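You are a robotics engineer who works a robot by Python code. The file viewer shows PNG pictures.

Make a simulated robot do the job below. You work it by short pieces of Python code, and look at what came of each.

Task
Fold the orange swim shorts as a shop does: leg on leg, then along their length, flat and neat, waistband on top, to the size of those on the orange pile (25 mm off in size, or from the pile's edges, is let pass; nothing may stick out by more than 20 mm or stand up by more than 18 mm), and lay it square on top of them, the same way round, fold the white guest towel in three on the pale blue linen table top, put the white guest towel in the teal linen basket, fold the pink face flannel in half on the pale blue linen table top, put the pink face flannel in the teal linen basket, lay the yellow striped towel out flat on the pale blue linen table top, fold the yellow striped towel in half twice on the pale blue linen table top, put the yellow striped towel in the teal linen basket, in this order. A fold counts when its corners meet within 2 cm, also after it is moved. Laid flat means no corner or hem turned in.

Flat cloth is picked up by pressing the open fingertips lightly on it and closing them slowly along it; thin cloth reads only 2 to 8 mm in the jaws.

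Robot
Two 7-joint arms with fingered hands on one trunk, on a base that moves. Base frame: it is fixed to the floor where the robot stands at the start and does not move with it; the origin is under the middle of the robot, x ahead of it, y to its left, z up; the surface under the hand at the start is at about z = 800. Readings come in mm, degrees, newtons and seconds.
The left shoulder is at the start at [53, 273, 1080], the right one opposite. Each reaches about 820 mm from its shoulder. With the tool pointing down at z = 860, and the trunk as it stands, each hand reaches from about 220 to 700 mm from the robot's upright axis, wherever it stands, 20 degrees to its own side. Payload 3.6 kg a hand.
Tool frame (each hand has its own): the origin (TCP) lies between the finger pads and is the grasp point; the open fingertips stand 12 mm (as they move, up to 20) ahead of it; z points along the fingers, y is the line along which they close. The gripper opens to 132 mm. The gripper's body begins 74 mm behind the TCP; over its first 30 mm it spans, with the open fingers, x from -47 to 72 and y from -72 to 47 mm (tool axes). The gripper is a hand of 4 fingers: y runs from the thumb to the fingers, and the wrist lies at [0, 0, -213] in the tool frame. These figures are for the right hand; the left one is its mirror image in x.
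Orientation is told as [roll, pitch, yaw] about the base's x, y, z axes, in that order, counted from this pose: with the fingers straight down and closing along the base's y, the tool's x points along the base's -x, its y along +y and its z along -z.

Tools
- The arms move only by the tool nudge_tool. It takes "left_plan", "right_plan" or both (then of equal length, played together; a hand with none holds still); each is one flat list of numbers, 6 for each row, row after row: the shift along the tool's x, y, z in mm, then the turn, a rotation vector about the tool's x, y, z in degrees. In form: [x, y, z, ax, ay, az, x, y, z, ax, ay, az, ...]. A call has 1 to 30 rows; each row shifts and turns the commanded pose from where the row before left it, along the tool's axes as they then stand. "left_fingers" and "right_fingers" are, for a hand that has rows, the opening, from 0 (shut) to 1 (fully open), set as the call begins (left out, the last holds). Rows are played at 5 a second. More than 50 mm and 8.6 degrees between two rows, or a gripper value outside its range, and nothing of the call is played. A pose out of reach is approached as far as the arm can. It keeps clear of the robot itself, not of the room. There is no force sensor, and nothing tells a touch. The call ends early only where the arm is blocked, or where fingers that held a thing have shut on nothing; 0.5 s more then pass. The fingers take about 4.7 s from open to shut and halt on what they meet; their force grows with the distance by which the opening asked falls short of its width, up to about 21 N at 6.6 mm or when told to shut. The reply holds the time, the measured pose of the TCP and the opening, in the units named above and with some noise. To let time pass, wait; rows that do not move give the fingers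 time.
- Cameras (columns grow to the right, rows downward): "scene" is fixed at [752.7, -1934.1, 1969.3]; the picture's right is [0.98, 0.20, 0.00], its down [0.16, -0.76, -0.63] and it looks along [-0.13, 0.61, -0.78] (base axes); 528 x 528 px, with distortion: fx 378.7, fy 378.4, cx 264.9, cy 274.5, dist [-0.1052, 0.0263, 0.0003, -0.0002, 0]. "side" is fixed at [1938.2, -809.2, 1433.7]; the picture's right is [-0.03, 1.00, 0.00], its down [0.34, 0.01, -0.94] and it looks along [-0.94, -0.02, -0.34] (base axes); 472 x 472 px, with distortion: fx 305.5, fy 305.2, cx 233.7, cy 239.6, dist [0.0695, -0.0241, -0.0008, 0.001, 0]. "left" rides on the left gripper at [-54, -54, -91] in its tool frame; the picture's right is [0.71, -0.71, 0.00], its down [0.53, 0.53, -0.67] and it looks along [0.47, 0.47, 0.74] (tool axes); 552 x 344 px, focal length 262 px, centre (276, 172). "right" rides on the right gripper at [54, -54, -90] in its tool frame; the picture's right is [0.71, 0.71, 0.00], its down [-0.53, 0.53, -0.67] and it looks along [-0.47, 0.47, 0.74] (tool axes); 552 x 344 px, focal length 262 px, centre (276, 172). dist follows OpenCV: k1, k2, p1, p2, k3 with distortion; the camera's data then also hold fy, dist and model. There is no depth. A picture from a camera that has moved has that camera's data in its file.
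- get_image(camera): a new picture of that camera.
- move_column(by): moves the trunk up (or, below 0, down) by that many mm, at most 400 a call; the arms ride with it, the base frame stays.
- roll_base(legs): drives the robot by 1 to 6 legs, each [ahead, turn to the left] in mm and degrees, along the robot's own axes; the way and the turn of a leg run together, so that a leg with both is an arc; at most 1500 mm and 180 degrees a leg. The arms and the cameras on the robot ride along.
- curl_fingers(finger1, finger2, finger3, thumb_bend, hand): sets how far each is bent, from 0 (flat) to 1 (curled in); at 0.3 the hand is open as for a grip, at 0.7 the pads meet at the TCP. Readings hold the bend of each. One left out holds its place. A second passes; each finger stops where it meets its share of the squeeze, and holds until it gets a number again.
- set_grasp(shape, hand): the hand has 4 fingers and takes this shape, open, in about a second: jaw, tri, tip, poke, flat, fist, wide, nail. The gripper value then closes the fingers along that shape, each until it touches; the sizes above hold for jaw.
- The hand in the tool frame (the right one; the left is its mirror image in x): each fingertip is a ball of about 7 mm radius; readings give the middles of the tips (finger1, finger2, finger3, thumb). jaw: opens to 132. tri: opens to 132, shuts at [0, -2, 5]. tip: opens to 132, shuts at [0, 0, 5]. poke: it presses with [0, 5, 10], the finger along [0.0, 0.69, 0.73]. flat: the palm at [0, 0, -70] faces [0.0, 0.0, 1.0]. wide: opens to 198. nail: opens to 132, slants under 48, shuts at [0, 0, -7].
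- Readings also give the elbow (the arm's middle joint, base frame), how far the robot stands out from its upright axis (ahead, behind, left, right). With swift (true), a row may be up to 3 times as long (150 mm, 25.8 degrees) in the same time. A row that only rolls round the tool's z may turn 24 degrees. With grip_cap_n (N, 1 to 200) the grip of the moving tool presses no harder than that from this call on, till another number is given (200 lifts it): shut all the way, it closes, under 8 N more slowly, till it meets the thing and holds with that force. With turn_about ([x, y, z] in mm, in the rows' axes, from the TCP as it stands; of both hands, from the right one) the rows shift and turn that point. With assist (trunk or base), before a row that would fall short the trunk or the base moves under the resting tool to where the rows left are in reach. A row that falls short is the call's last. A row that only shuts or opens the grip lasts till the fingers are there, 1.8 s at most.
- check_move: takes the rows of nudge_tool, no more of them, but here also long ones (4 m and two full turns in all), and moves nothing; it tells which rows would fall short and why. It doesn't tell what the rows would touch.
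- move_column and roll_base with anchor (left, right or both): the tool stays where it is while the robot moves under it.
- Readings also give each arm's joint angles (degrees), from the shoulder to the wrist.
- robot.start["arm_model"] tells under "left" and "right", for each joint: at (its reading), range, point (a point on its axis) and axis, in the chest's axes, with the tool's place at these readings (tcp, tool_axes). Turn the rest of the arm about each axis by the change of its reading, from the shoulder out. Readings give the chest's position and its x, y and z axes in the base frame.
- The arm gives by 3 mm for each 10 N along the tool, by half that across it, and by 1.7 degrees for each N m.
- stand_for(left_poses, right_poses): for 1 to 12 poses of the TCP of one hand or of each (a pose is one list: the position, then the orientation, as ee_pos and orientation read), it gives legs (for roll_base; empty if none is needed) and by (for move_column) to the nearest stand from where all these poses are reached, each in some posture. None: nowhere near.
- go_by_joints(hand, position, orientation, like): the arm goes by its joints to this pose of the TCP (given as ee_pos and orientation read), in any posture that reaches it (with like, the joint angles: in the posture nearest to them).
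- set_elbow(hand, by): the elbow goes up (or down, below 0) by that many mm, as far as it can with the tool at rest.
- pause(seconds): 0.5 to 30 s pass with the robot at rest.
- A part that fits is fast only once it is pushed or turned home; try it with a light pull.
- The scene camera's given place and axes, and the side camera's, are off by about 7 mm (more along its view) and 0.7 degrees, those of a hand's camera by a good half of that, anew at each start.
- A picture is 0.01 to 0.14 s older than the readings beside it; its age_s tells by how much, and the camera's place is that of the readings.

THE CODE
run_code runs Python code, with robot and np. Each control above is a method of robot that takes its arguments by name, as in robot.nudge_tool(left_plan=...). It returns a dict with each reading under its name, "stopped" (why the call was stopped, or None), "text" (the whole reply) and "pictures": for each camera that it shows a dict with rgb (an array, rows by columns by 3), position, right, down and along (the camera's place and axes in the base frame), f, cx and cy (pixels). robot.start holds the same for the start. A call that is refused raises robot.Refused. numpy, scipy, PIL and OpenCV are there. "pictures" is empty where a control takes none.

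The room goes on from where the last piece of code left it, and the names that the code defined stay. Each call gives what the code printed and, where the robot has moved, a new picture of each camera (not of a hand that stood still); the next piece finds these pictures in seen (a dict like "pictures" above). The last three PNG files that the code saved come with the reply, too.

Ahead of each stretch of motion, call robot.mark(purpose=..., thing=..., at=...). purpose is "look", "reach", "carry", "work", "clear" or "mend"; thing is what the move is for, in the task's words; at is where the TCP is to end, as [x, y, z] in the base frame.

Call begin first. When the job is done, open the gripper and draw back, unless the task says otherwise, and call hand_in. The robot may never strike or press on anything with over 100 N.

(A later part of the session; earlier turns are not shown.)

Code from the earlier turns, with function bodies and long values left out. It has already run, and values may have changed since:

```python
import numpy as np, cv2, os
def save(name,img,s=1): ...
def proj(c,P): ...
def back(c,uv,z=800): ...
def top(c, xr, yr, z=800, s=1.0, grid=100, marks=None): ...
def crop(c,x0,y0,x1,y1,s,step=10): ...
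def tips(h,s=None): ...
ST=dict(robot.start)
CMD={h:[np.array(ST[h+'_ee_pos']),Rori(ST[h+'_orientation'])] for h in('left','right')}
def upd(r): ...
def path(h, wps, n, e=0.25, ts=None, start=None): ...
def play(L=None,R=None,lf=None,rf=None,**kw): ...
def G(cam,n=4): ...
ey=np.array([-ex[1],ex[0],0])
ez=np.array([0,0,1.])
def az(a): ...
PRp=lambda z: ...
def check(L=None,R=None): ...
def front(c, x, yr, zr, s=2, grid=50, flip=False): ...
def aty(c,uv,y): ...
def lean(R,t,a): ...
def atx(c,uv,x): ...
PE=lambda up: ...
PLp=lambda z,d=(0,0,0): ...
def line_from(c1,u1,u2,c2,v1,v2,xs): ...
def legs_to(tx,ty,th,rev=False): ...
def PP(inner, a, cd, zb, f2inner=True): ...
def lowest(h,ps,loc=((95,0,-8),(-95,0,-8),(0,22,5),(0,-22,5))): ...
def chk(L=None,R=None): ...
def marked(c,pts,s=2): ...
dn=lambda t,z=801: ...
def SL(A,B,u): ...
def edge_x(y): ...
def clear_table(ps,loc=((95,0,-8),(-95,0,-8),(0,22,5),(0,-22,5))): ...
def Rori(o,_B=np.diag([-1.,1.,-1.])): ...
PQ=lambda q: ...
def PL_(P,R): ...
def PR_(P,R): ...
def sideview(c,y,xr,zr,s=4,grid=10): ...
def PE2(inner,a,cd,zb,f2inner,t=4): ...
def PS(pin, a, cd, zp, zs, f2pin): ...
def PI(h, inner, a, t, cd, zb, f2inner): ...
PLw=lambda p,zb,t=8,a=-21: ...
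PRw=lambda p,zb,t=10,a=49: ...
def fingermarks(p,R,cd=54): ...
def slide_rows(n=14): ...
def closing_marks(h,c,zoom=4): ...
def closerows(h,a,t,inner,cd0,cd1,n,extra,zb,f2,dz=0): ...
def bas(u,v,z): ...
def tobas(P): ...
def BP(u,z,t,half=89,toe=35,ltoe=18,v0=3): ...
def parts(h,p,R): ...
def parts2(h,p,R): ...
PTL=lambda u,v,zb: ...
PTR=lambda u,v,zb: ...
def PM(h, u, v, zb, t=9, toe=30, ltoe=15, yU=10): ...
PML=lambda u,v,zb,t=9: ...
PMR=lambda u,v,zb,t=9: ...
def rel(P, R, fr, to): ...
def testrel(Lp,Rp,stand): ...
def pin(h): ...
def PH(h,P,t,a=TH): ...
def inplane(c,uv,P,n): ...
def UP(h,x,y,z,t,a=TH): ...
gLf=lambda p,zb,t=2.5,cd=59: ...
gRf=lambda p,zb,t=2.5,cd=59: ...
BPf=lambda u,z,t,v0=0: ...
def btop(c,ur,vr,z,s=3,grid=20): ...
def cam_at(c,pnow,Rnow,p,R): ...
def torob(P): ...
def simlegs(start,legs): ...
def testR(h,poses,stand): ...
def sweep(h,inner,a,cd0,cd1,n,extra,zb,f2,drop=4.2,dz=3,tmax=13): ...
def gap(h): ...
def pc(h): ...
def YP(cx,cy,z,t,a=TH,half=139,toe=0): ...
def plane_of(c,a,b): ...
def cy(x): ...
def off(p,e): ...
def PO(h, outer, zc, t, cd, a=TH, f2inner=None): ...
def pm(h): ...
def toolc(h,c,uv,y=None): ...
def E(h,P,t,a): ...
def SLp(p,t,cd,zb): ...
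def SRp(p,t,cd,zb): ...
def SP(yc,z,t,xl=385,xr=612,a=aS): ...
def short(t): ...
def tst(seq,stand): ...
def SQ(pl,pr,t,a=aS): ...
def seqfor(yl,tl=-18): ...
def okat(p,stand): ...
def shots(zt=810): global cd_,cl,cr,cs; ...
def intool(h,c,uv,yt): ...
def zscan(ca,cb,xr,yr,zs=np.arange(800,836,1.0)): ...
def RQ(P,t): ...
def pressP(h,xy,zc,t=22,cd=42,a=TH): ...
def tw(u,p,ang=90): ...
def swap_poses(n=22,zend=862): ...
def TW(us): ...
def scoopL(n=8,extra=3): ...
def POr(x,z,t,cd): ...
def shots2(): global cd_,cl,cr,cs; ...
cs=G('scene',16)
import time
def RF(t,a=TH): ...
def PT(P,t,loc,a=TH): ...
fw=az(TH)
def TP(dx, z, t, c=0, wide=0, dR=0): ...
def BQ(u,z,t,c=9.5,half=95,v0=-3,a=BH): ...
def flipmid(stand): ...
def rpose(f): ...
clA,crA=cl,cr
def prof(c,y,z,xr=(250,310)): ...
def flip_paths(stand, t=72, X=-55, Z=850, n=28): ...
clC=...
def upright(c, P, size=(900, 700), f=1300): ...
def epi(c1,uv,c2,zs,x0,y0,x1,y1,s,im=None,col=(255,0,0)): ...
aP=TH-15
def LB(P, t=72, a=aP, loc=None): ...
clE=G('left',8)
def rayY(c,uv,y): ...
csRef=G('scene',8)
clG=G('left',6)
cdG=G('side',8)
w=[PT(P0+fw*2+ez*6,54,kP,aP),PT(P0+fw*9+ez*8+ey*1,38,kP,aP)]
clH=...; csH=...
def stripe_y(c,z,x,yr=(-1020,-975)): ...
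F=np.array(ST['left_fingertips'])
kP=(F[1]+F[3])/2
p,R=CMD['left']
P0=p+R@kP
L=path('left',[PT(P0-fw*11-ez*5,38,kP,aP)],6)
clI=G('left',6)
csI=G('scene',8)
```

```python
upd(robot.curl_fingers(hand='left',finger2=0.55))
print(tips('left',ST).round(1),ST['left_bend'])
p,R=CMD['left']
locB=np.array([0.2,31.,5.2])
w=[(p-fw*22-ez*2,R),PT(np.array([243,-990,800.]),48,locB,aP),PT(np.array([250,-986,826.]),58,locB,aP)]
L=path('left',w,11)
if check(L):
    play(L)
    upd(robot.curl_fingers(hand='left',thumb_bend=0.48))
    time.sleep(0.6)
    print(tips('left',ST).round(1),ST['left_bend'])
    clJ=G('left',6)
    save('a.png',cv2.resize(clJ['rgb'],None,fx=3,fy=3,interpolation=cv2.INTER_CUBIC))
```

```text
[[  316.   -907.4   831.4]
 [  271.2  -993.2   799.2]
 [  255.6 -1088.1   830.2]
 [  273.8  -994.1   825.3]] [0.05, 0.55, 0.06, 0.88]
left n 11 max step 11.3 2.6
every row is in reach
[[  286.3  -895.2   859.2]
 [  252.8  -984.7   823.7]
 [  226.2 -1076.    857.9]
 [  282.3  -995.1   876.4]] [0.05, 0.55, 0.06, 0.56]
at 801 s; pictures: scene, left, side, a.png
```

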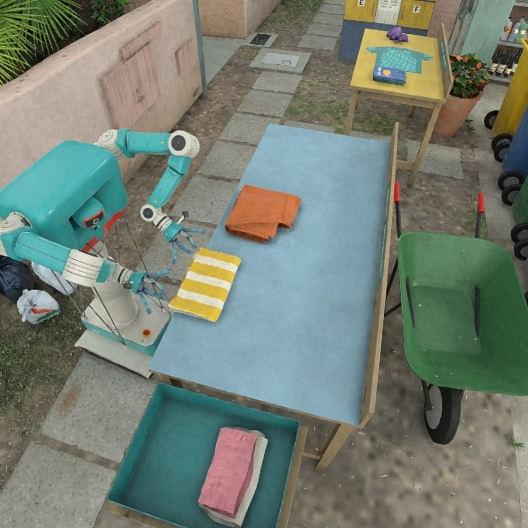

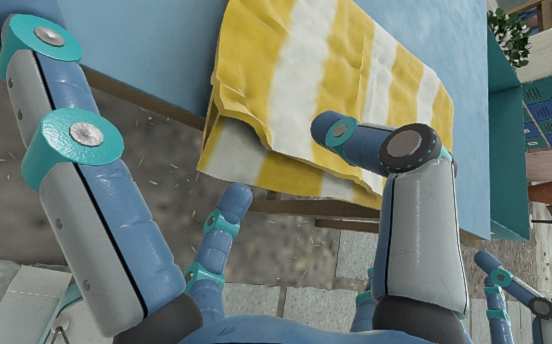

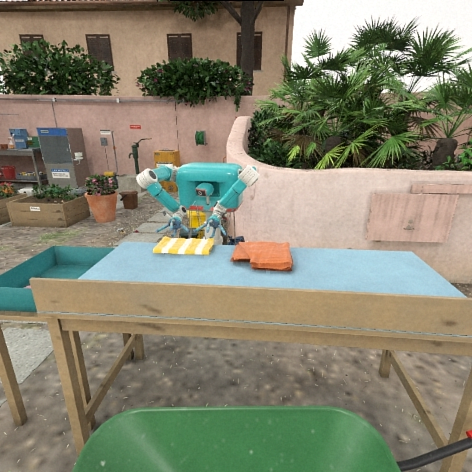

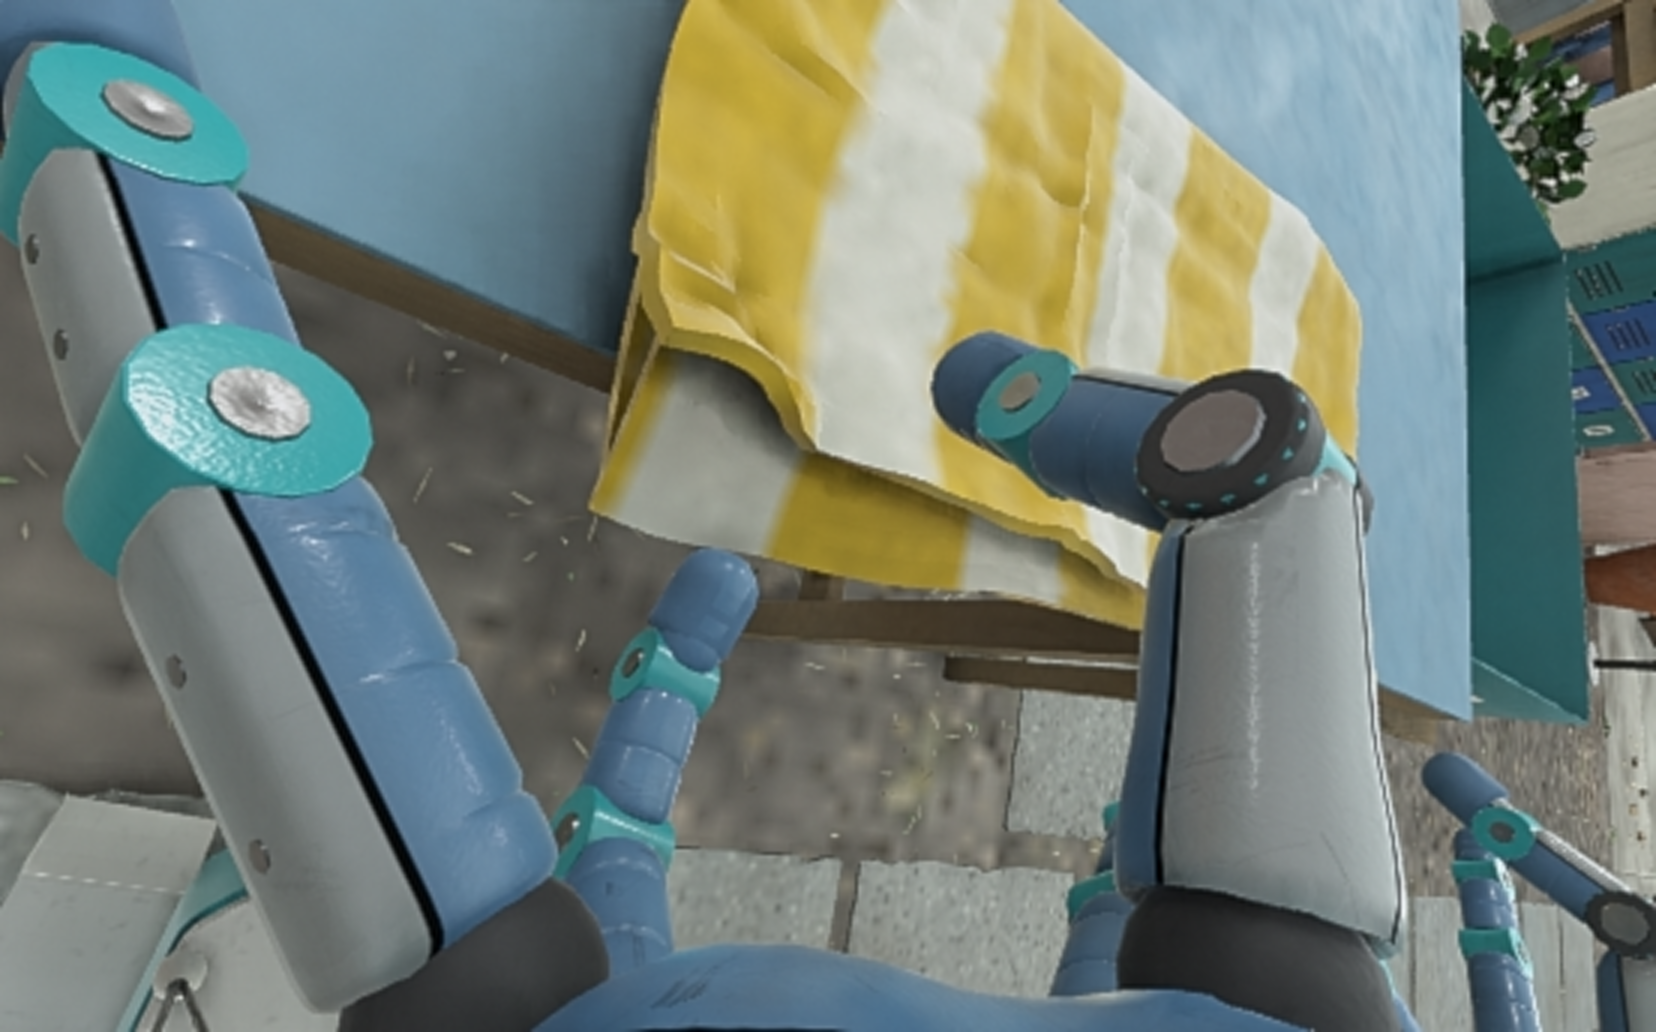

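```python
print(clJ['position'],ST['left_bend'])
for nm,uv,ys in [('L3 corner',(197,170),(-968,-970,-972)),('L3 stripe',(256,186),(-1005,-1007,-1009)),('L4 corner',(222,112),(-964,-966,-968)),('L4 stripe',(269,146),(-995,-997,-999)),('L4 stripe2',(315,163),(-1028,-1030,-1032))]:
    print(nm,[rayY(clJ,uv,y) for y in ys])
for uv in [(240,115),(255,121),(263,131)]:print('L4 edge',uv,[back(clJ,uv,z).round(1) for z in (824,830,836)])
print('edge',[back(clJ,uv,797.5).round(1) for uv in [(204,118),(100,75)]])
csJ=G('scene',8)
save('a.png',np.hstack([top(clA,(250,330),(-1080,-950),826,6,10),top(clJ,(250,330),(-1080,-950),826,6,10)]))
save('b.png',np.hstack([top(cs,(240,500),(-1300,-930),815,2.4,20),top(csJ,(240,500),(-1300,-930),815,2.4,20)]))
```

```text
[ 238.67 -918.98  947.7 ] [0.05, 0.55, 0.06, 0.56]
L3 corner [array([ 265.1, -968. ,  802.9]), array([ 266.1, -970. ,  797. ]), array([ 267.2, -972. ,  791.1])]
L3 stripe [array([  262.9, -1005. ,   808.2]), array([  263.5, -1007. ,   805. ]), array([  264. , -1009. ,   801.7])]
L4 corner [array([ 289.9, -964. ,  834. ]), array([ 292.1, -966. ,  829. ]), array([ 294.4, -968. ,  823.9])]
L4 stripe [array([ 282.2, -995. ,  831.9]), array([ 283.3, -997. ,  828.8]), array([ 284.5, -999. ,  825.8])]
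L4 stripe2 [array([  280.5, -1028. ,   835. ]), array([  281.2, -1030. ,   832.9]), array([  282. , -1032. ,   830.8])]
L4 edge (240, 115) [array([ 296.6, -978.5,  824. ]), array([ 293.8, -975.6,  830. ]), array([ 291. , -972.7,  836. ])]
L4 edge (255, 121) [array([ 296.7, -988.3,  824. ]), array([ 293.9, -985. ,  830. ]), array([ 291. , -981.6,  836. ])]
L4 edge (263, 131) [array([ 292.7, -994.6,  824. ]), array([ 290. , -990.9,  830. ]), array([ 287.4, -987.3,  836. ])]
edge [array([ 298.3, -967.9,  797.5]), array([ 300.9, -913.3,  797.5])]
at 801 s; pictures: a.png, b.png
```

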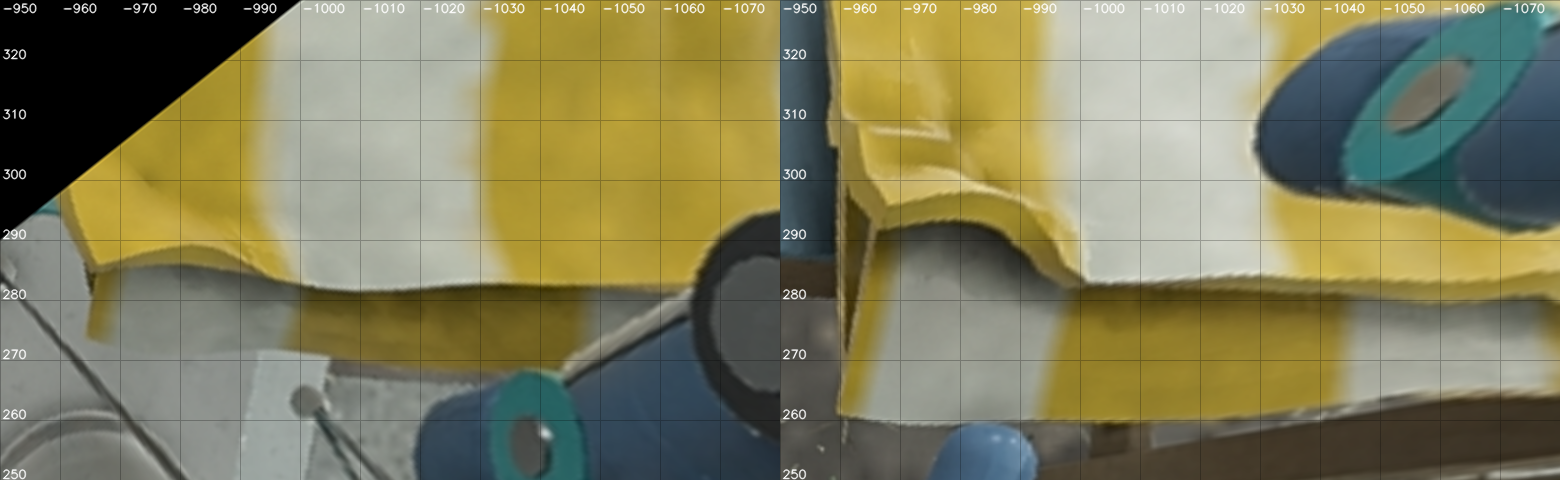

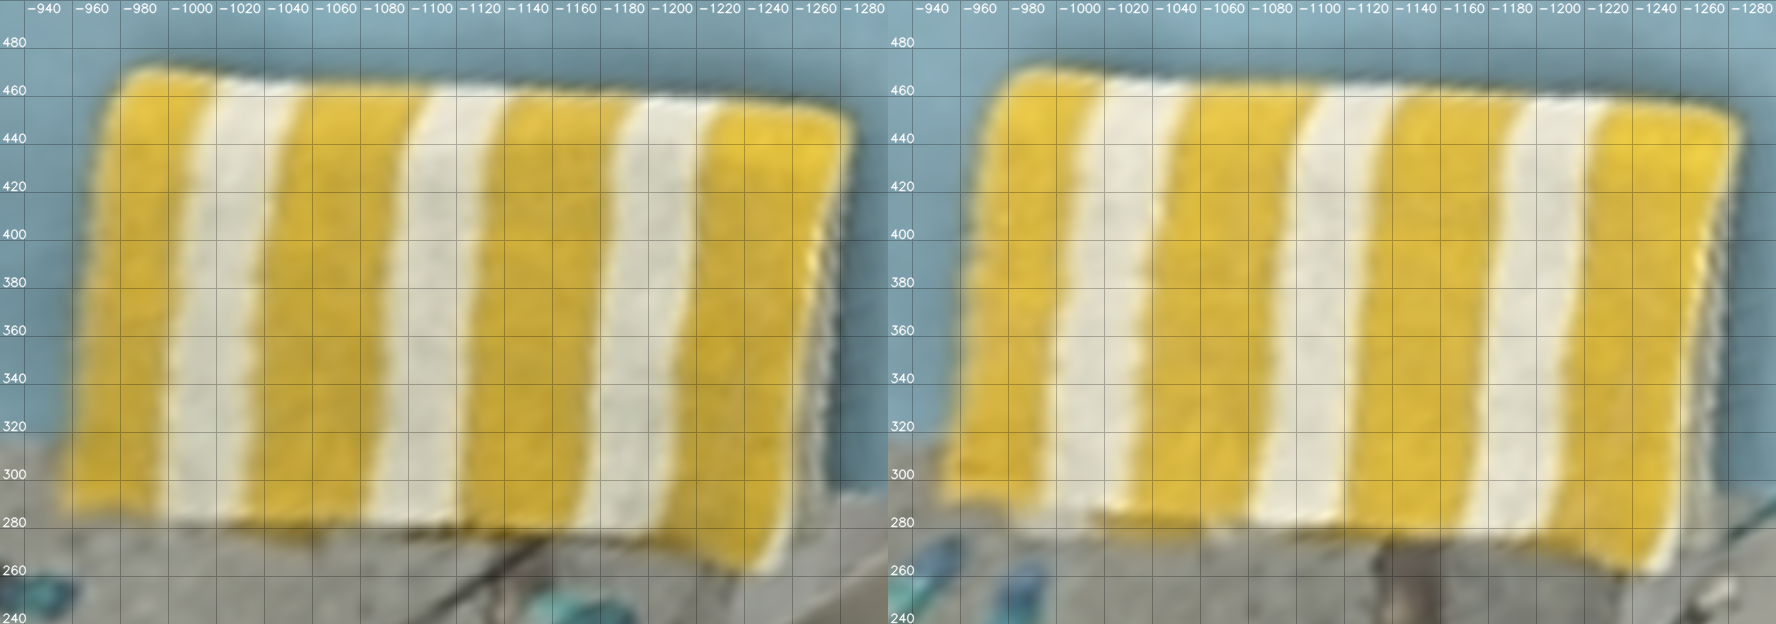

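```python
locB=np.array(ST['left_fingertips'][1]);print(locB)
w=[PT(np.array(p,float),58,locB,aP) for p in ([280,-983,821],[294,-983,821.5],[304,-984,825])]
L=path('left',w,10)
robot.mark(purpose='mend',thing='yellow striped towel',at=[float(v) for v in L[-1][0]])
if check(L):
    play(L)
    print(tips('left',ST).round(1),ST['left_bend'])
    clK=G('left',6)
    save('a.png',cv2.resize(clK['rgb'],None,fx=3,fy=3,interpolation=cv2.INTER_CUBIC))
```

```text
[ 0.1 31.5  6.3]
left n 10 max step 6.4 0.0
every row is in reach
[[  339.4  -892.6   858.8]
 [  305.9  -982.3   823.7]
 [  279.3 -1073.3   858.4]
 [  343.4  -995.1   886.7]] [0.05, 0.55, 0.06, 0.48]
at 803 s; pictures: scene, left, side, a.png
```

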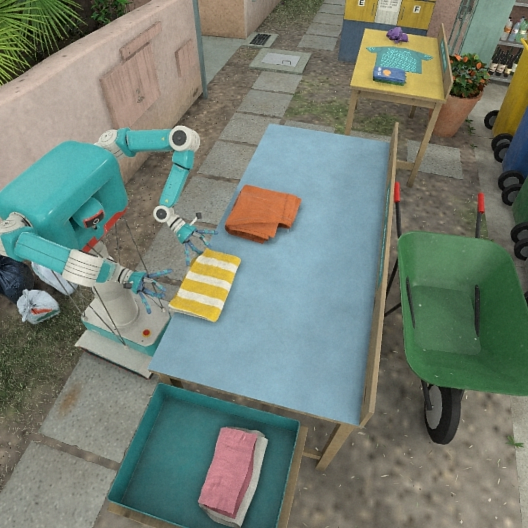

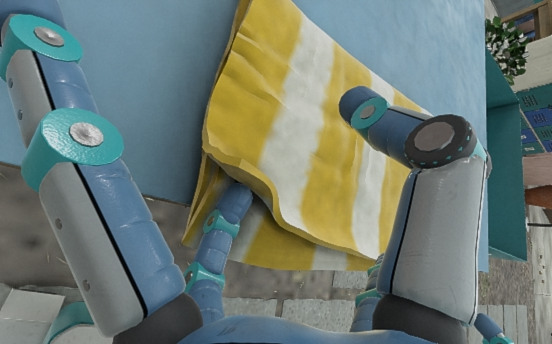

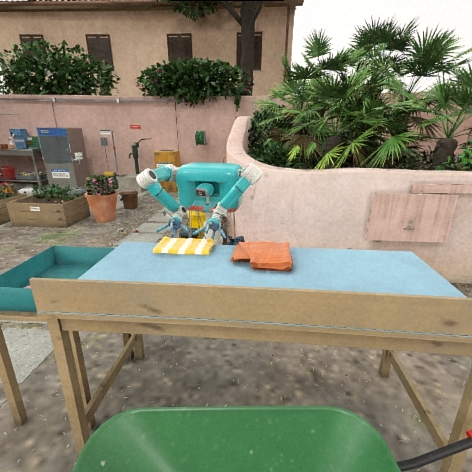

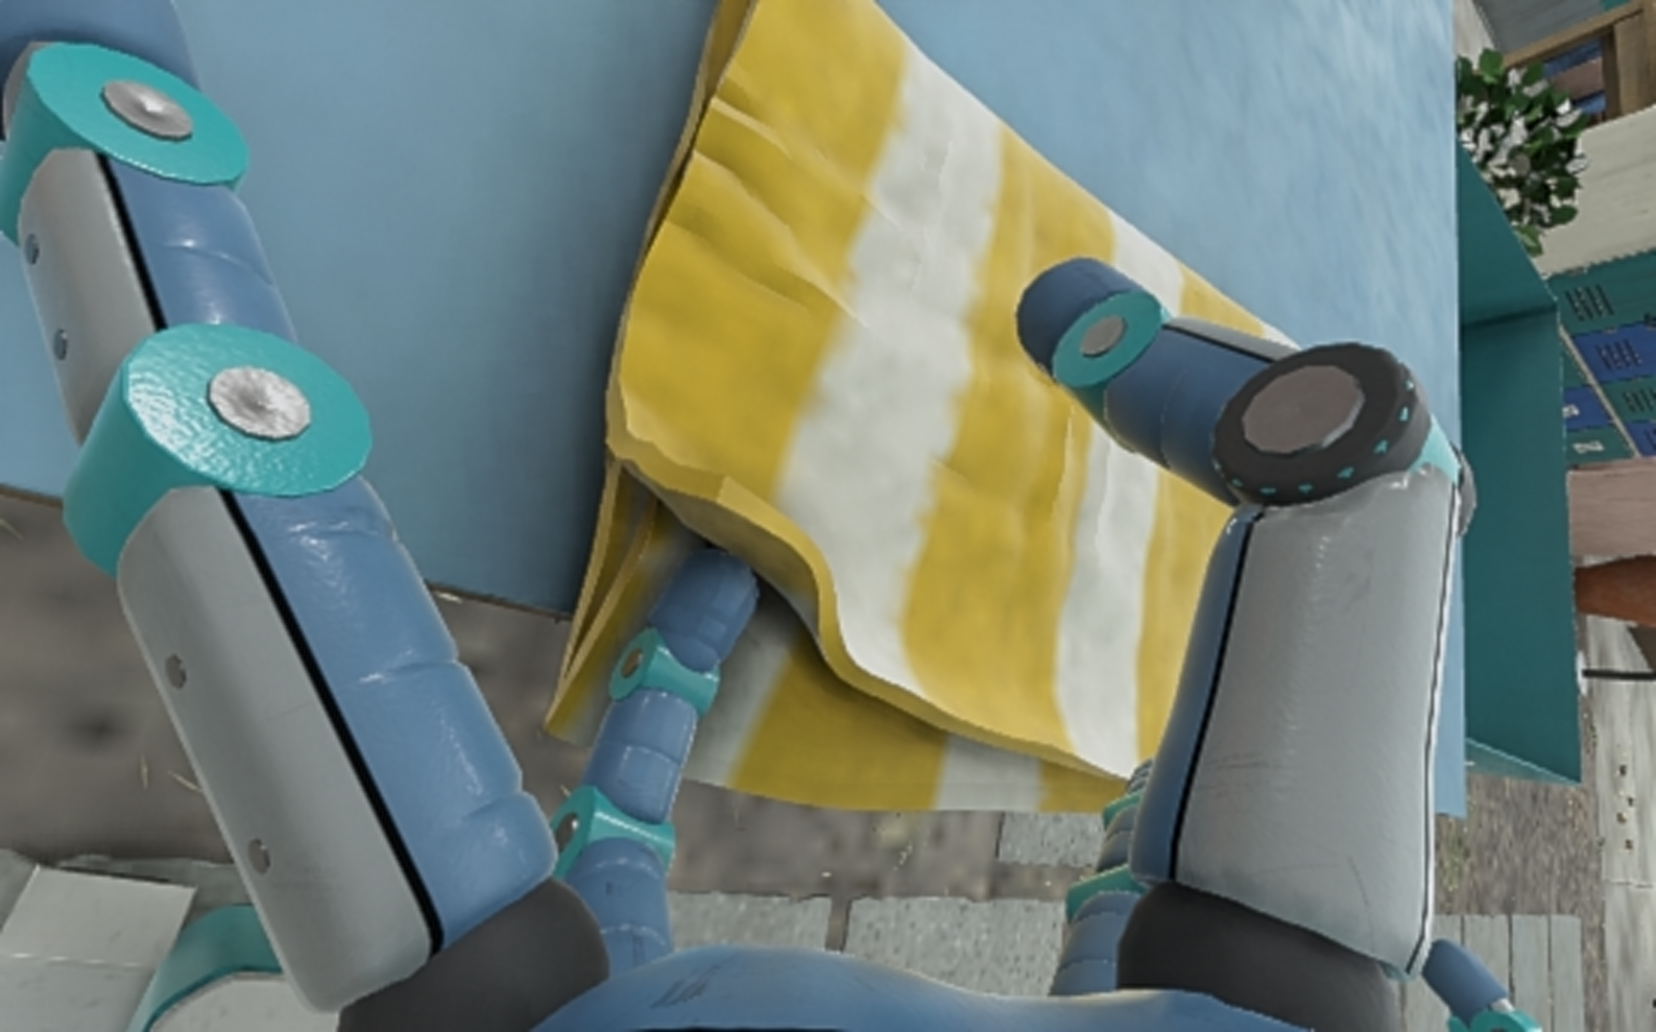

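```python
print(clK['position'])
for nm,uv,ys in [('L3 corner',(182,243),(-968,-970,-972)),('L3 stripe',(244,262),(-1005,-1007,-1009)),('L4 corner',(240,162),(-964,-968,-972,-976)),('L4 stripe',(259,172),(-985,-990,-995))]:
    print(nm,[rayY(clK,uv,y) for y in ys])
csK=G('scene',10);cdK=G('side',10);crK=G('right',6)
save('a.png',np.hstack([crop(csK,190,235,230,270,20,5),crop(cdK,190,222,230,257,20,5)]))
save('b.png',np.hstack([top(clK,(250,470),(-1080,-940),826,4,10),top(csK,(250,470),(-1080,-920),826,4,10)]))
```

```text
[ 291.57 -916.18  947.38]
L3 corner [array([ 277.1, -968. ,  796.1]), array([ 276.5, -970. ,  790.2]), array([ 276. , -972. ,  784.4])]
L3 stripe [array([  269.3, -1005. ,   804.1]), array([  268.8, -1007. ,   800.9]), array([  268.3, -1009. ,   797.7])]
L4 corner [array([ 315.4, -964. ,  856.4]), array([ 317.4, -968. ,  848.8]), array([ 319.4, -972. ,  841.2]), array([ 321.4, -976. ,  833.6])]
L4 stripe [array([ 318. , -985. ,  838.2]), array([ 319.9, -990. ,  830.2]), array([ 321.8, -995. ,  822.3])]
at 803 s; pictures: a.png, b.png
```

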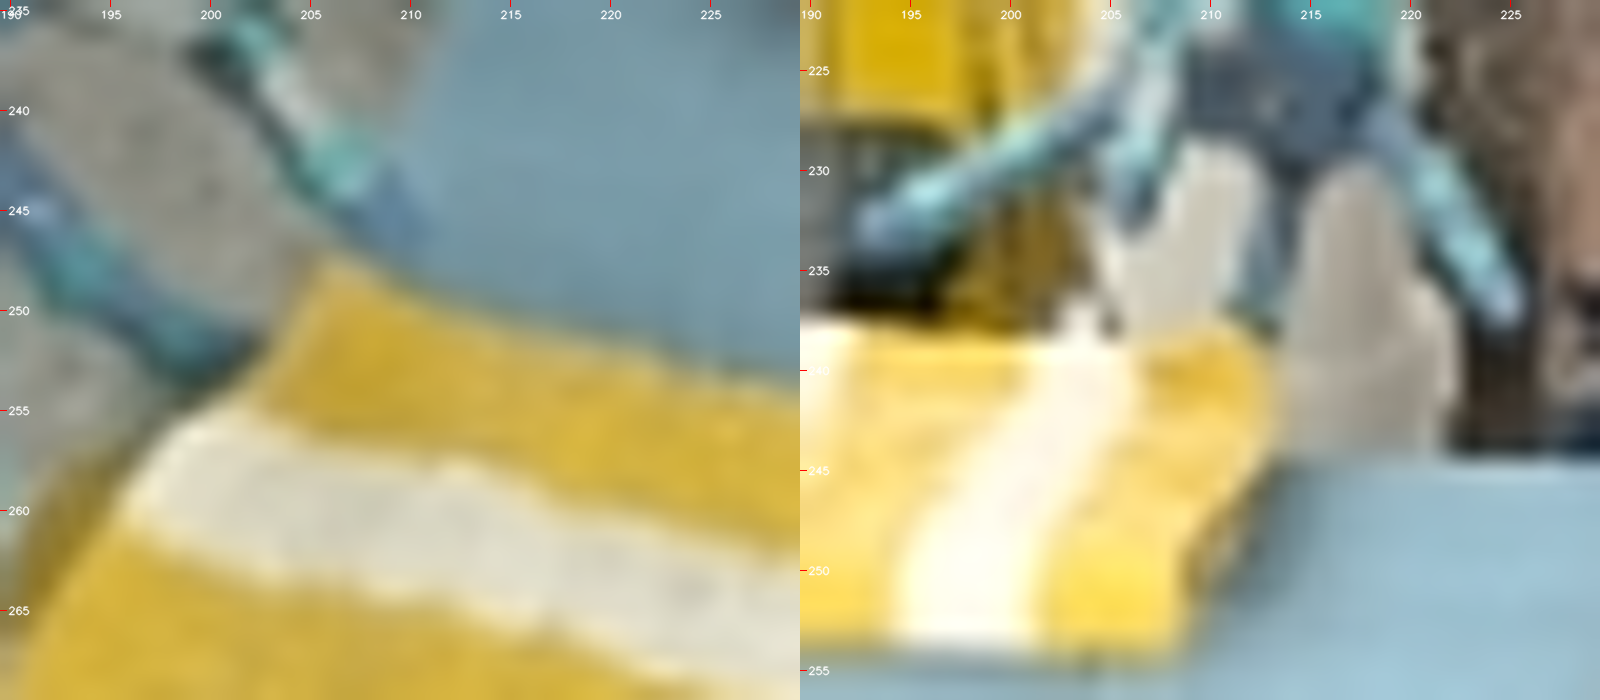

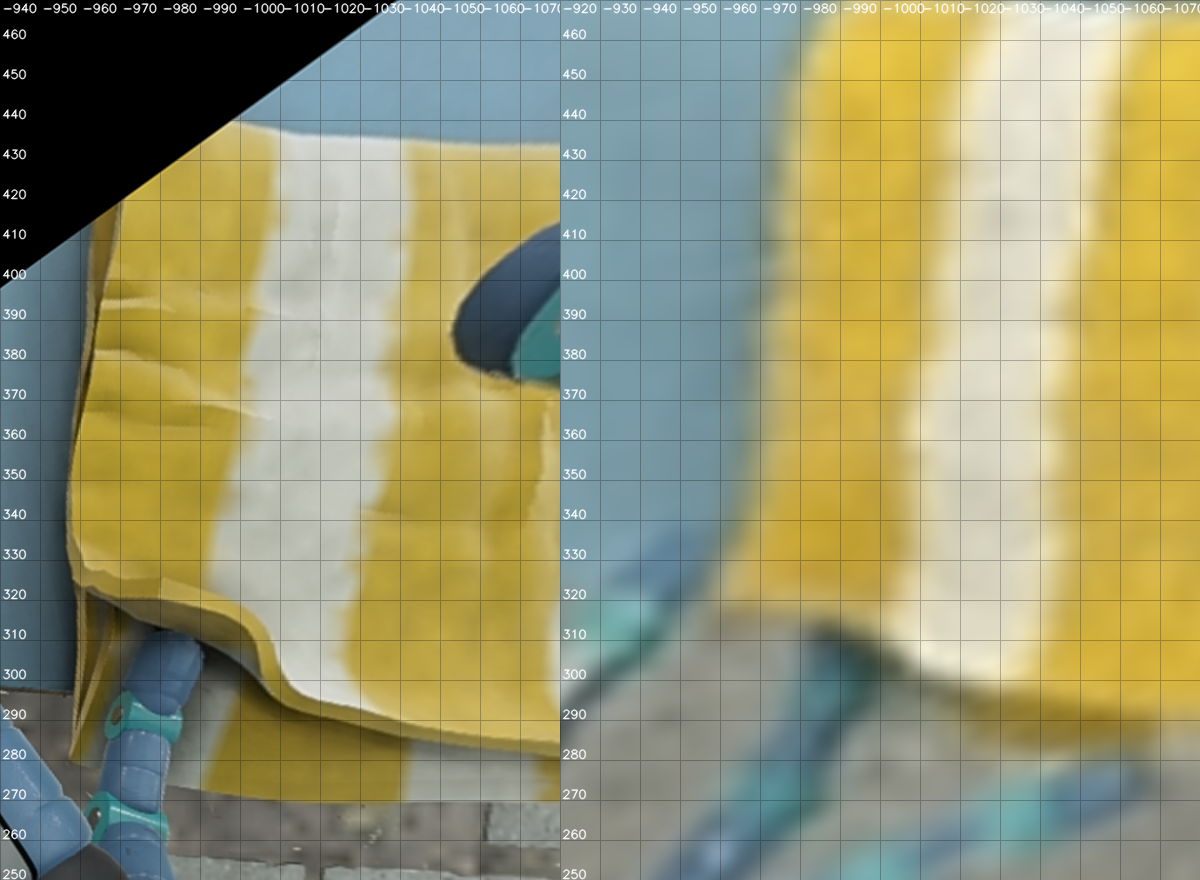

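```python
B_=tips('left',ST)[1];p,R=CMD['left'];B_=p+R@locB
L=[]
for i in range(14):
    t=0.2*(i+1);c=max(6,31.5-14*t);f=min(1,(i+1)/6);f=f*f*(3-2*f)
    L.append(PT(B_+(fw*3+ez*3)*min(1,t/2.0),58-25*f,[0.1,c,5.6],aP))
if check(L):
    play(L,lf=0.0)
    print(tips('left',ST).round(1),ST['left_bend'],gap('left'))
    time.sleep(0.5)
    clL=G('left',6)
    save('a.png',cv2.resize(clL['rgb'],None,fx=3,fy=3,interpolation=cv2.INTER_CUBIC))
```

```text
left n 14 max step 3.2 6.0
every row is in reach
[[  337.   -904.    834.5]
 [  314.7  -984.8   827.9]
 [  283.5 -1063.8   835.7]
 [  324.3  -988.    834.2]] [0.19, 0.69, 0.16, 0.69] 11.9
at 807 s; pictures: scene, left, side, a.png
```

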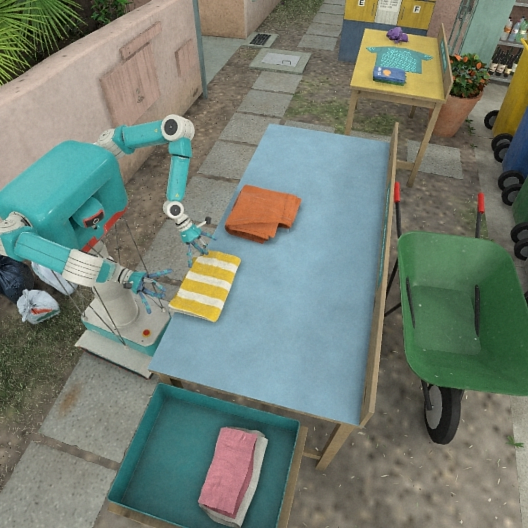

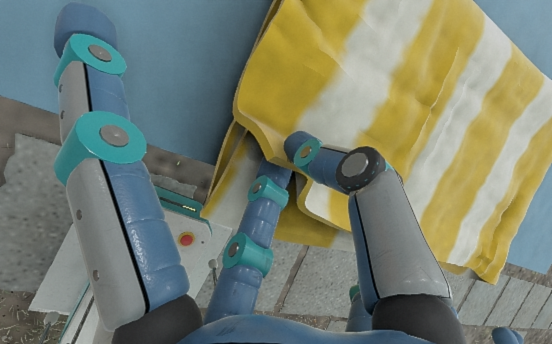

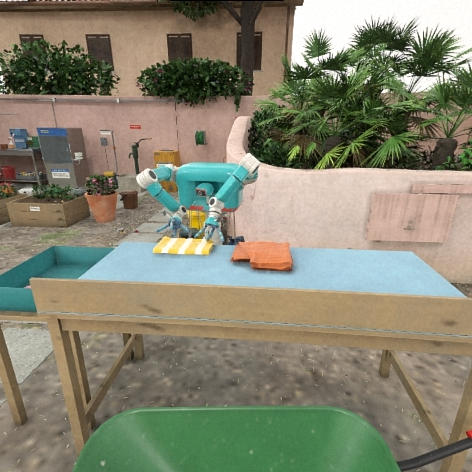

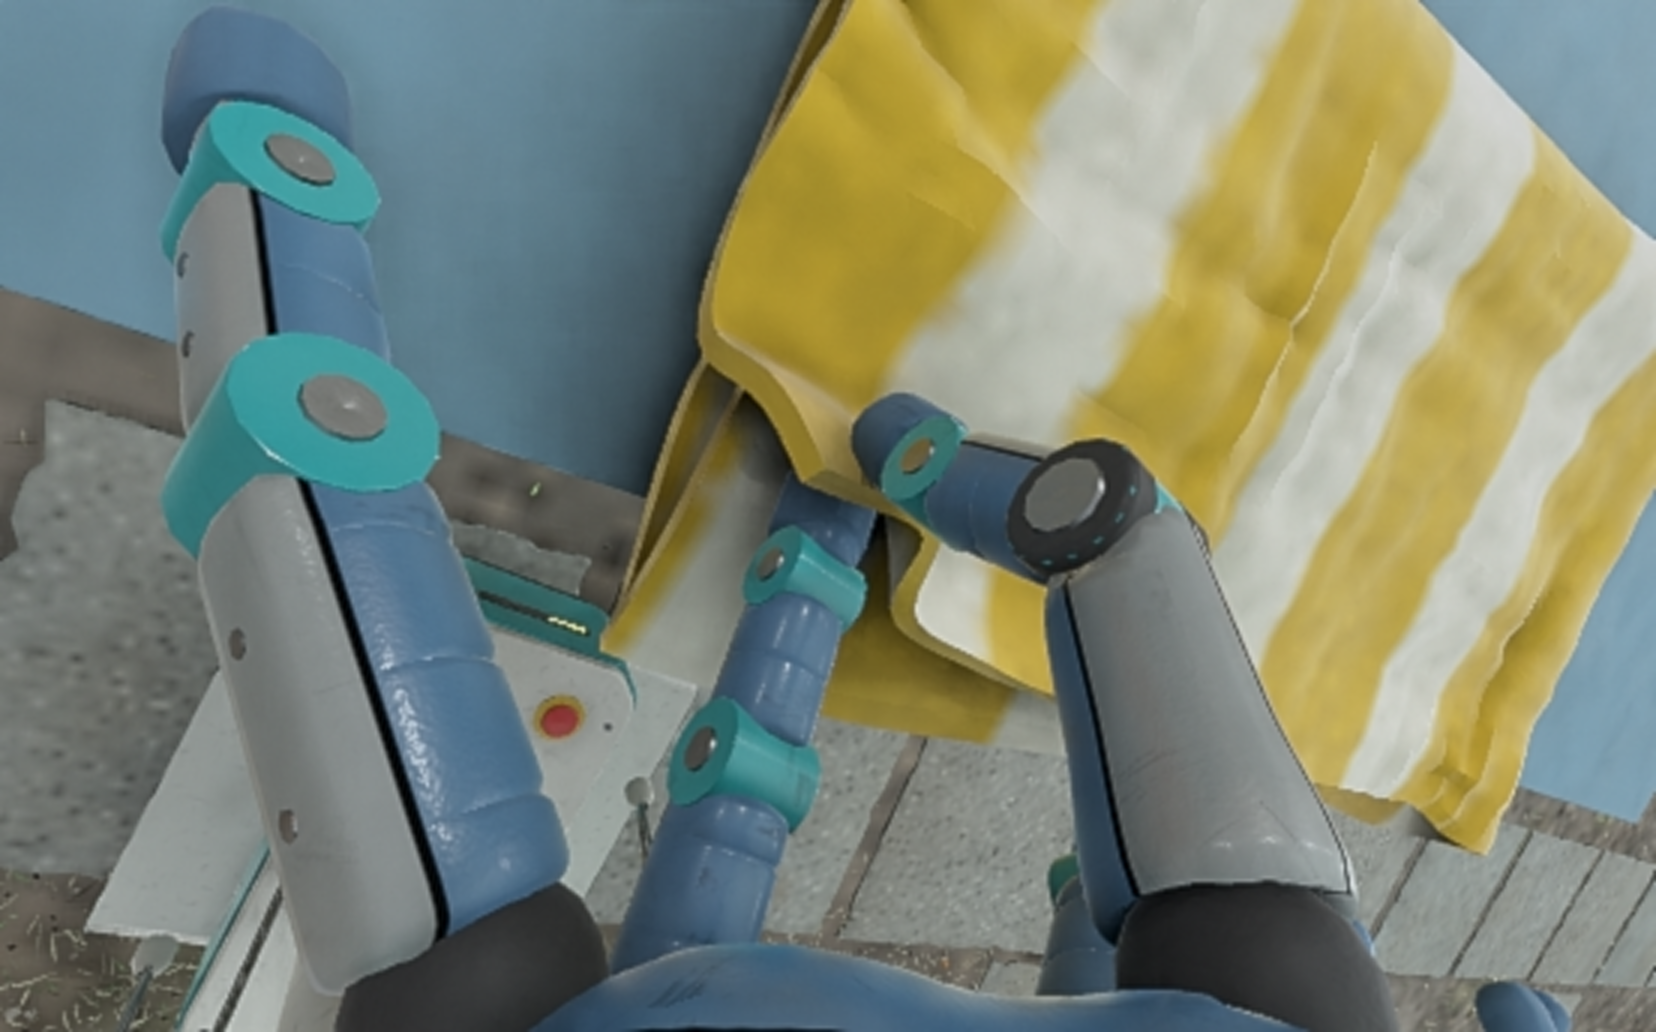

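```python
print([rayY(clL,(203,215),y) for y in (-968,-970,-972)])
F=np.array(ST['left_fingertips']);kP=(F[1]+F[3])/2;kP[0]=0
p,R=CMD['left'];P0=p+R@kP;print(P0)
w=[PT(P0-fw*10+ez*8,42,kP,aP),PT(np.array([283,-986,839.]),60,kP,aP)]
L=path('left',w,10)
if check(L):
    play(L)
    print(tips('left',ST).round(1),ST['left_bend'],gap('left'))
    time.sleep(0.4)
    clM=G('left',6);csM=G('scene',8)
    save('a.png',cv2.resize(clM['rgb'],None,fx=3,fy=3,interpolation=cv2.INTER_CUBIC))
    save('b.png',np.hstack([top(clK,(250,470),(-1100,-940),826,4,10),top(clM,(250,470),(-1100,-940),826,4,10)]))
    save('c.png',np.hstack([top(csJ,(240,500),(-1300,-930),815,2.4,20),top(csM,(240,500),(-1300,-930),815,2.4,20)]))
```

```text
[array([ 266.1, -968. ,  791.1]), array([ 263. , -970. ,  783.6]), array([ 259.9, -972. ,  776.1])]
[ 317.62 -987.69  832.16]
left n 10 max step 4.6 3.1
every row is in reach
[[  302.4  -911.    835.1]
 [  281.7  -982.9   832.4]
 [  247.6 -1060.9   837.6]
 [  287.6  -984.7   842.6]] [0.28, 0.7, 0.17, 0.69] 11.9
at 809 s; pictures: scene, left, side, a.png, b.png, c.png
```

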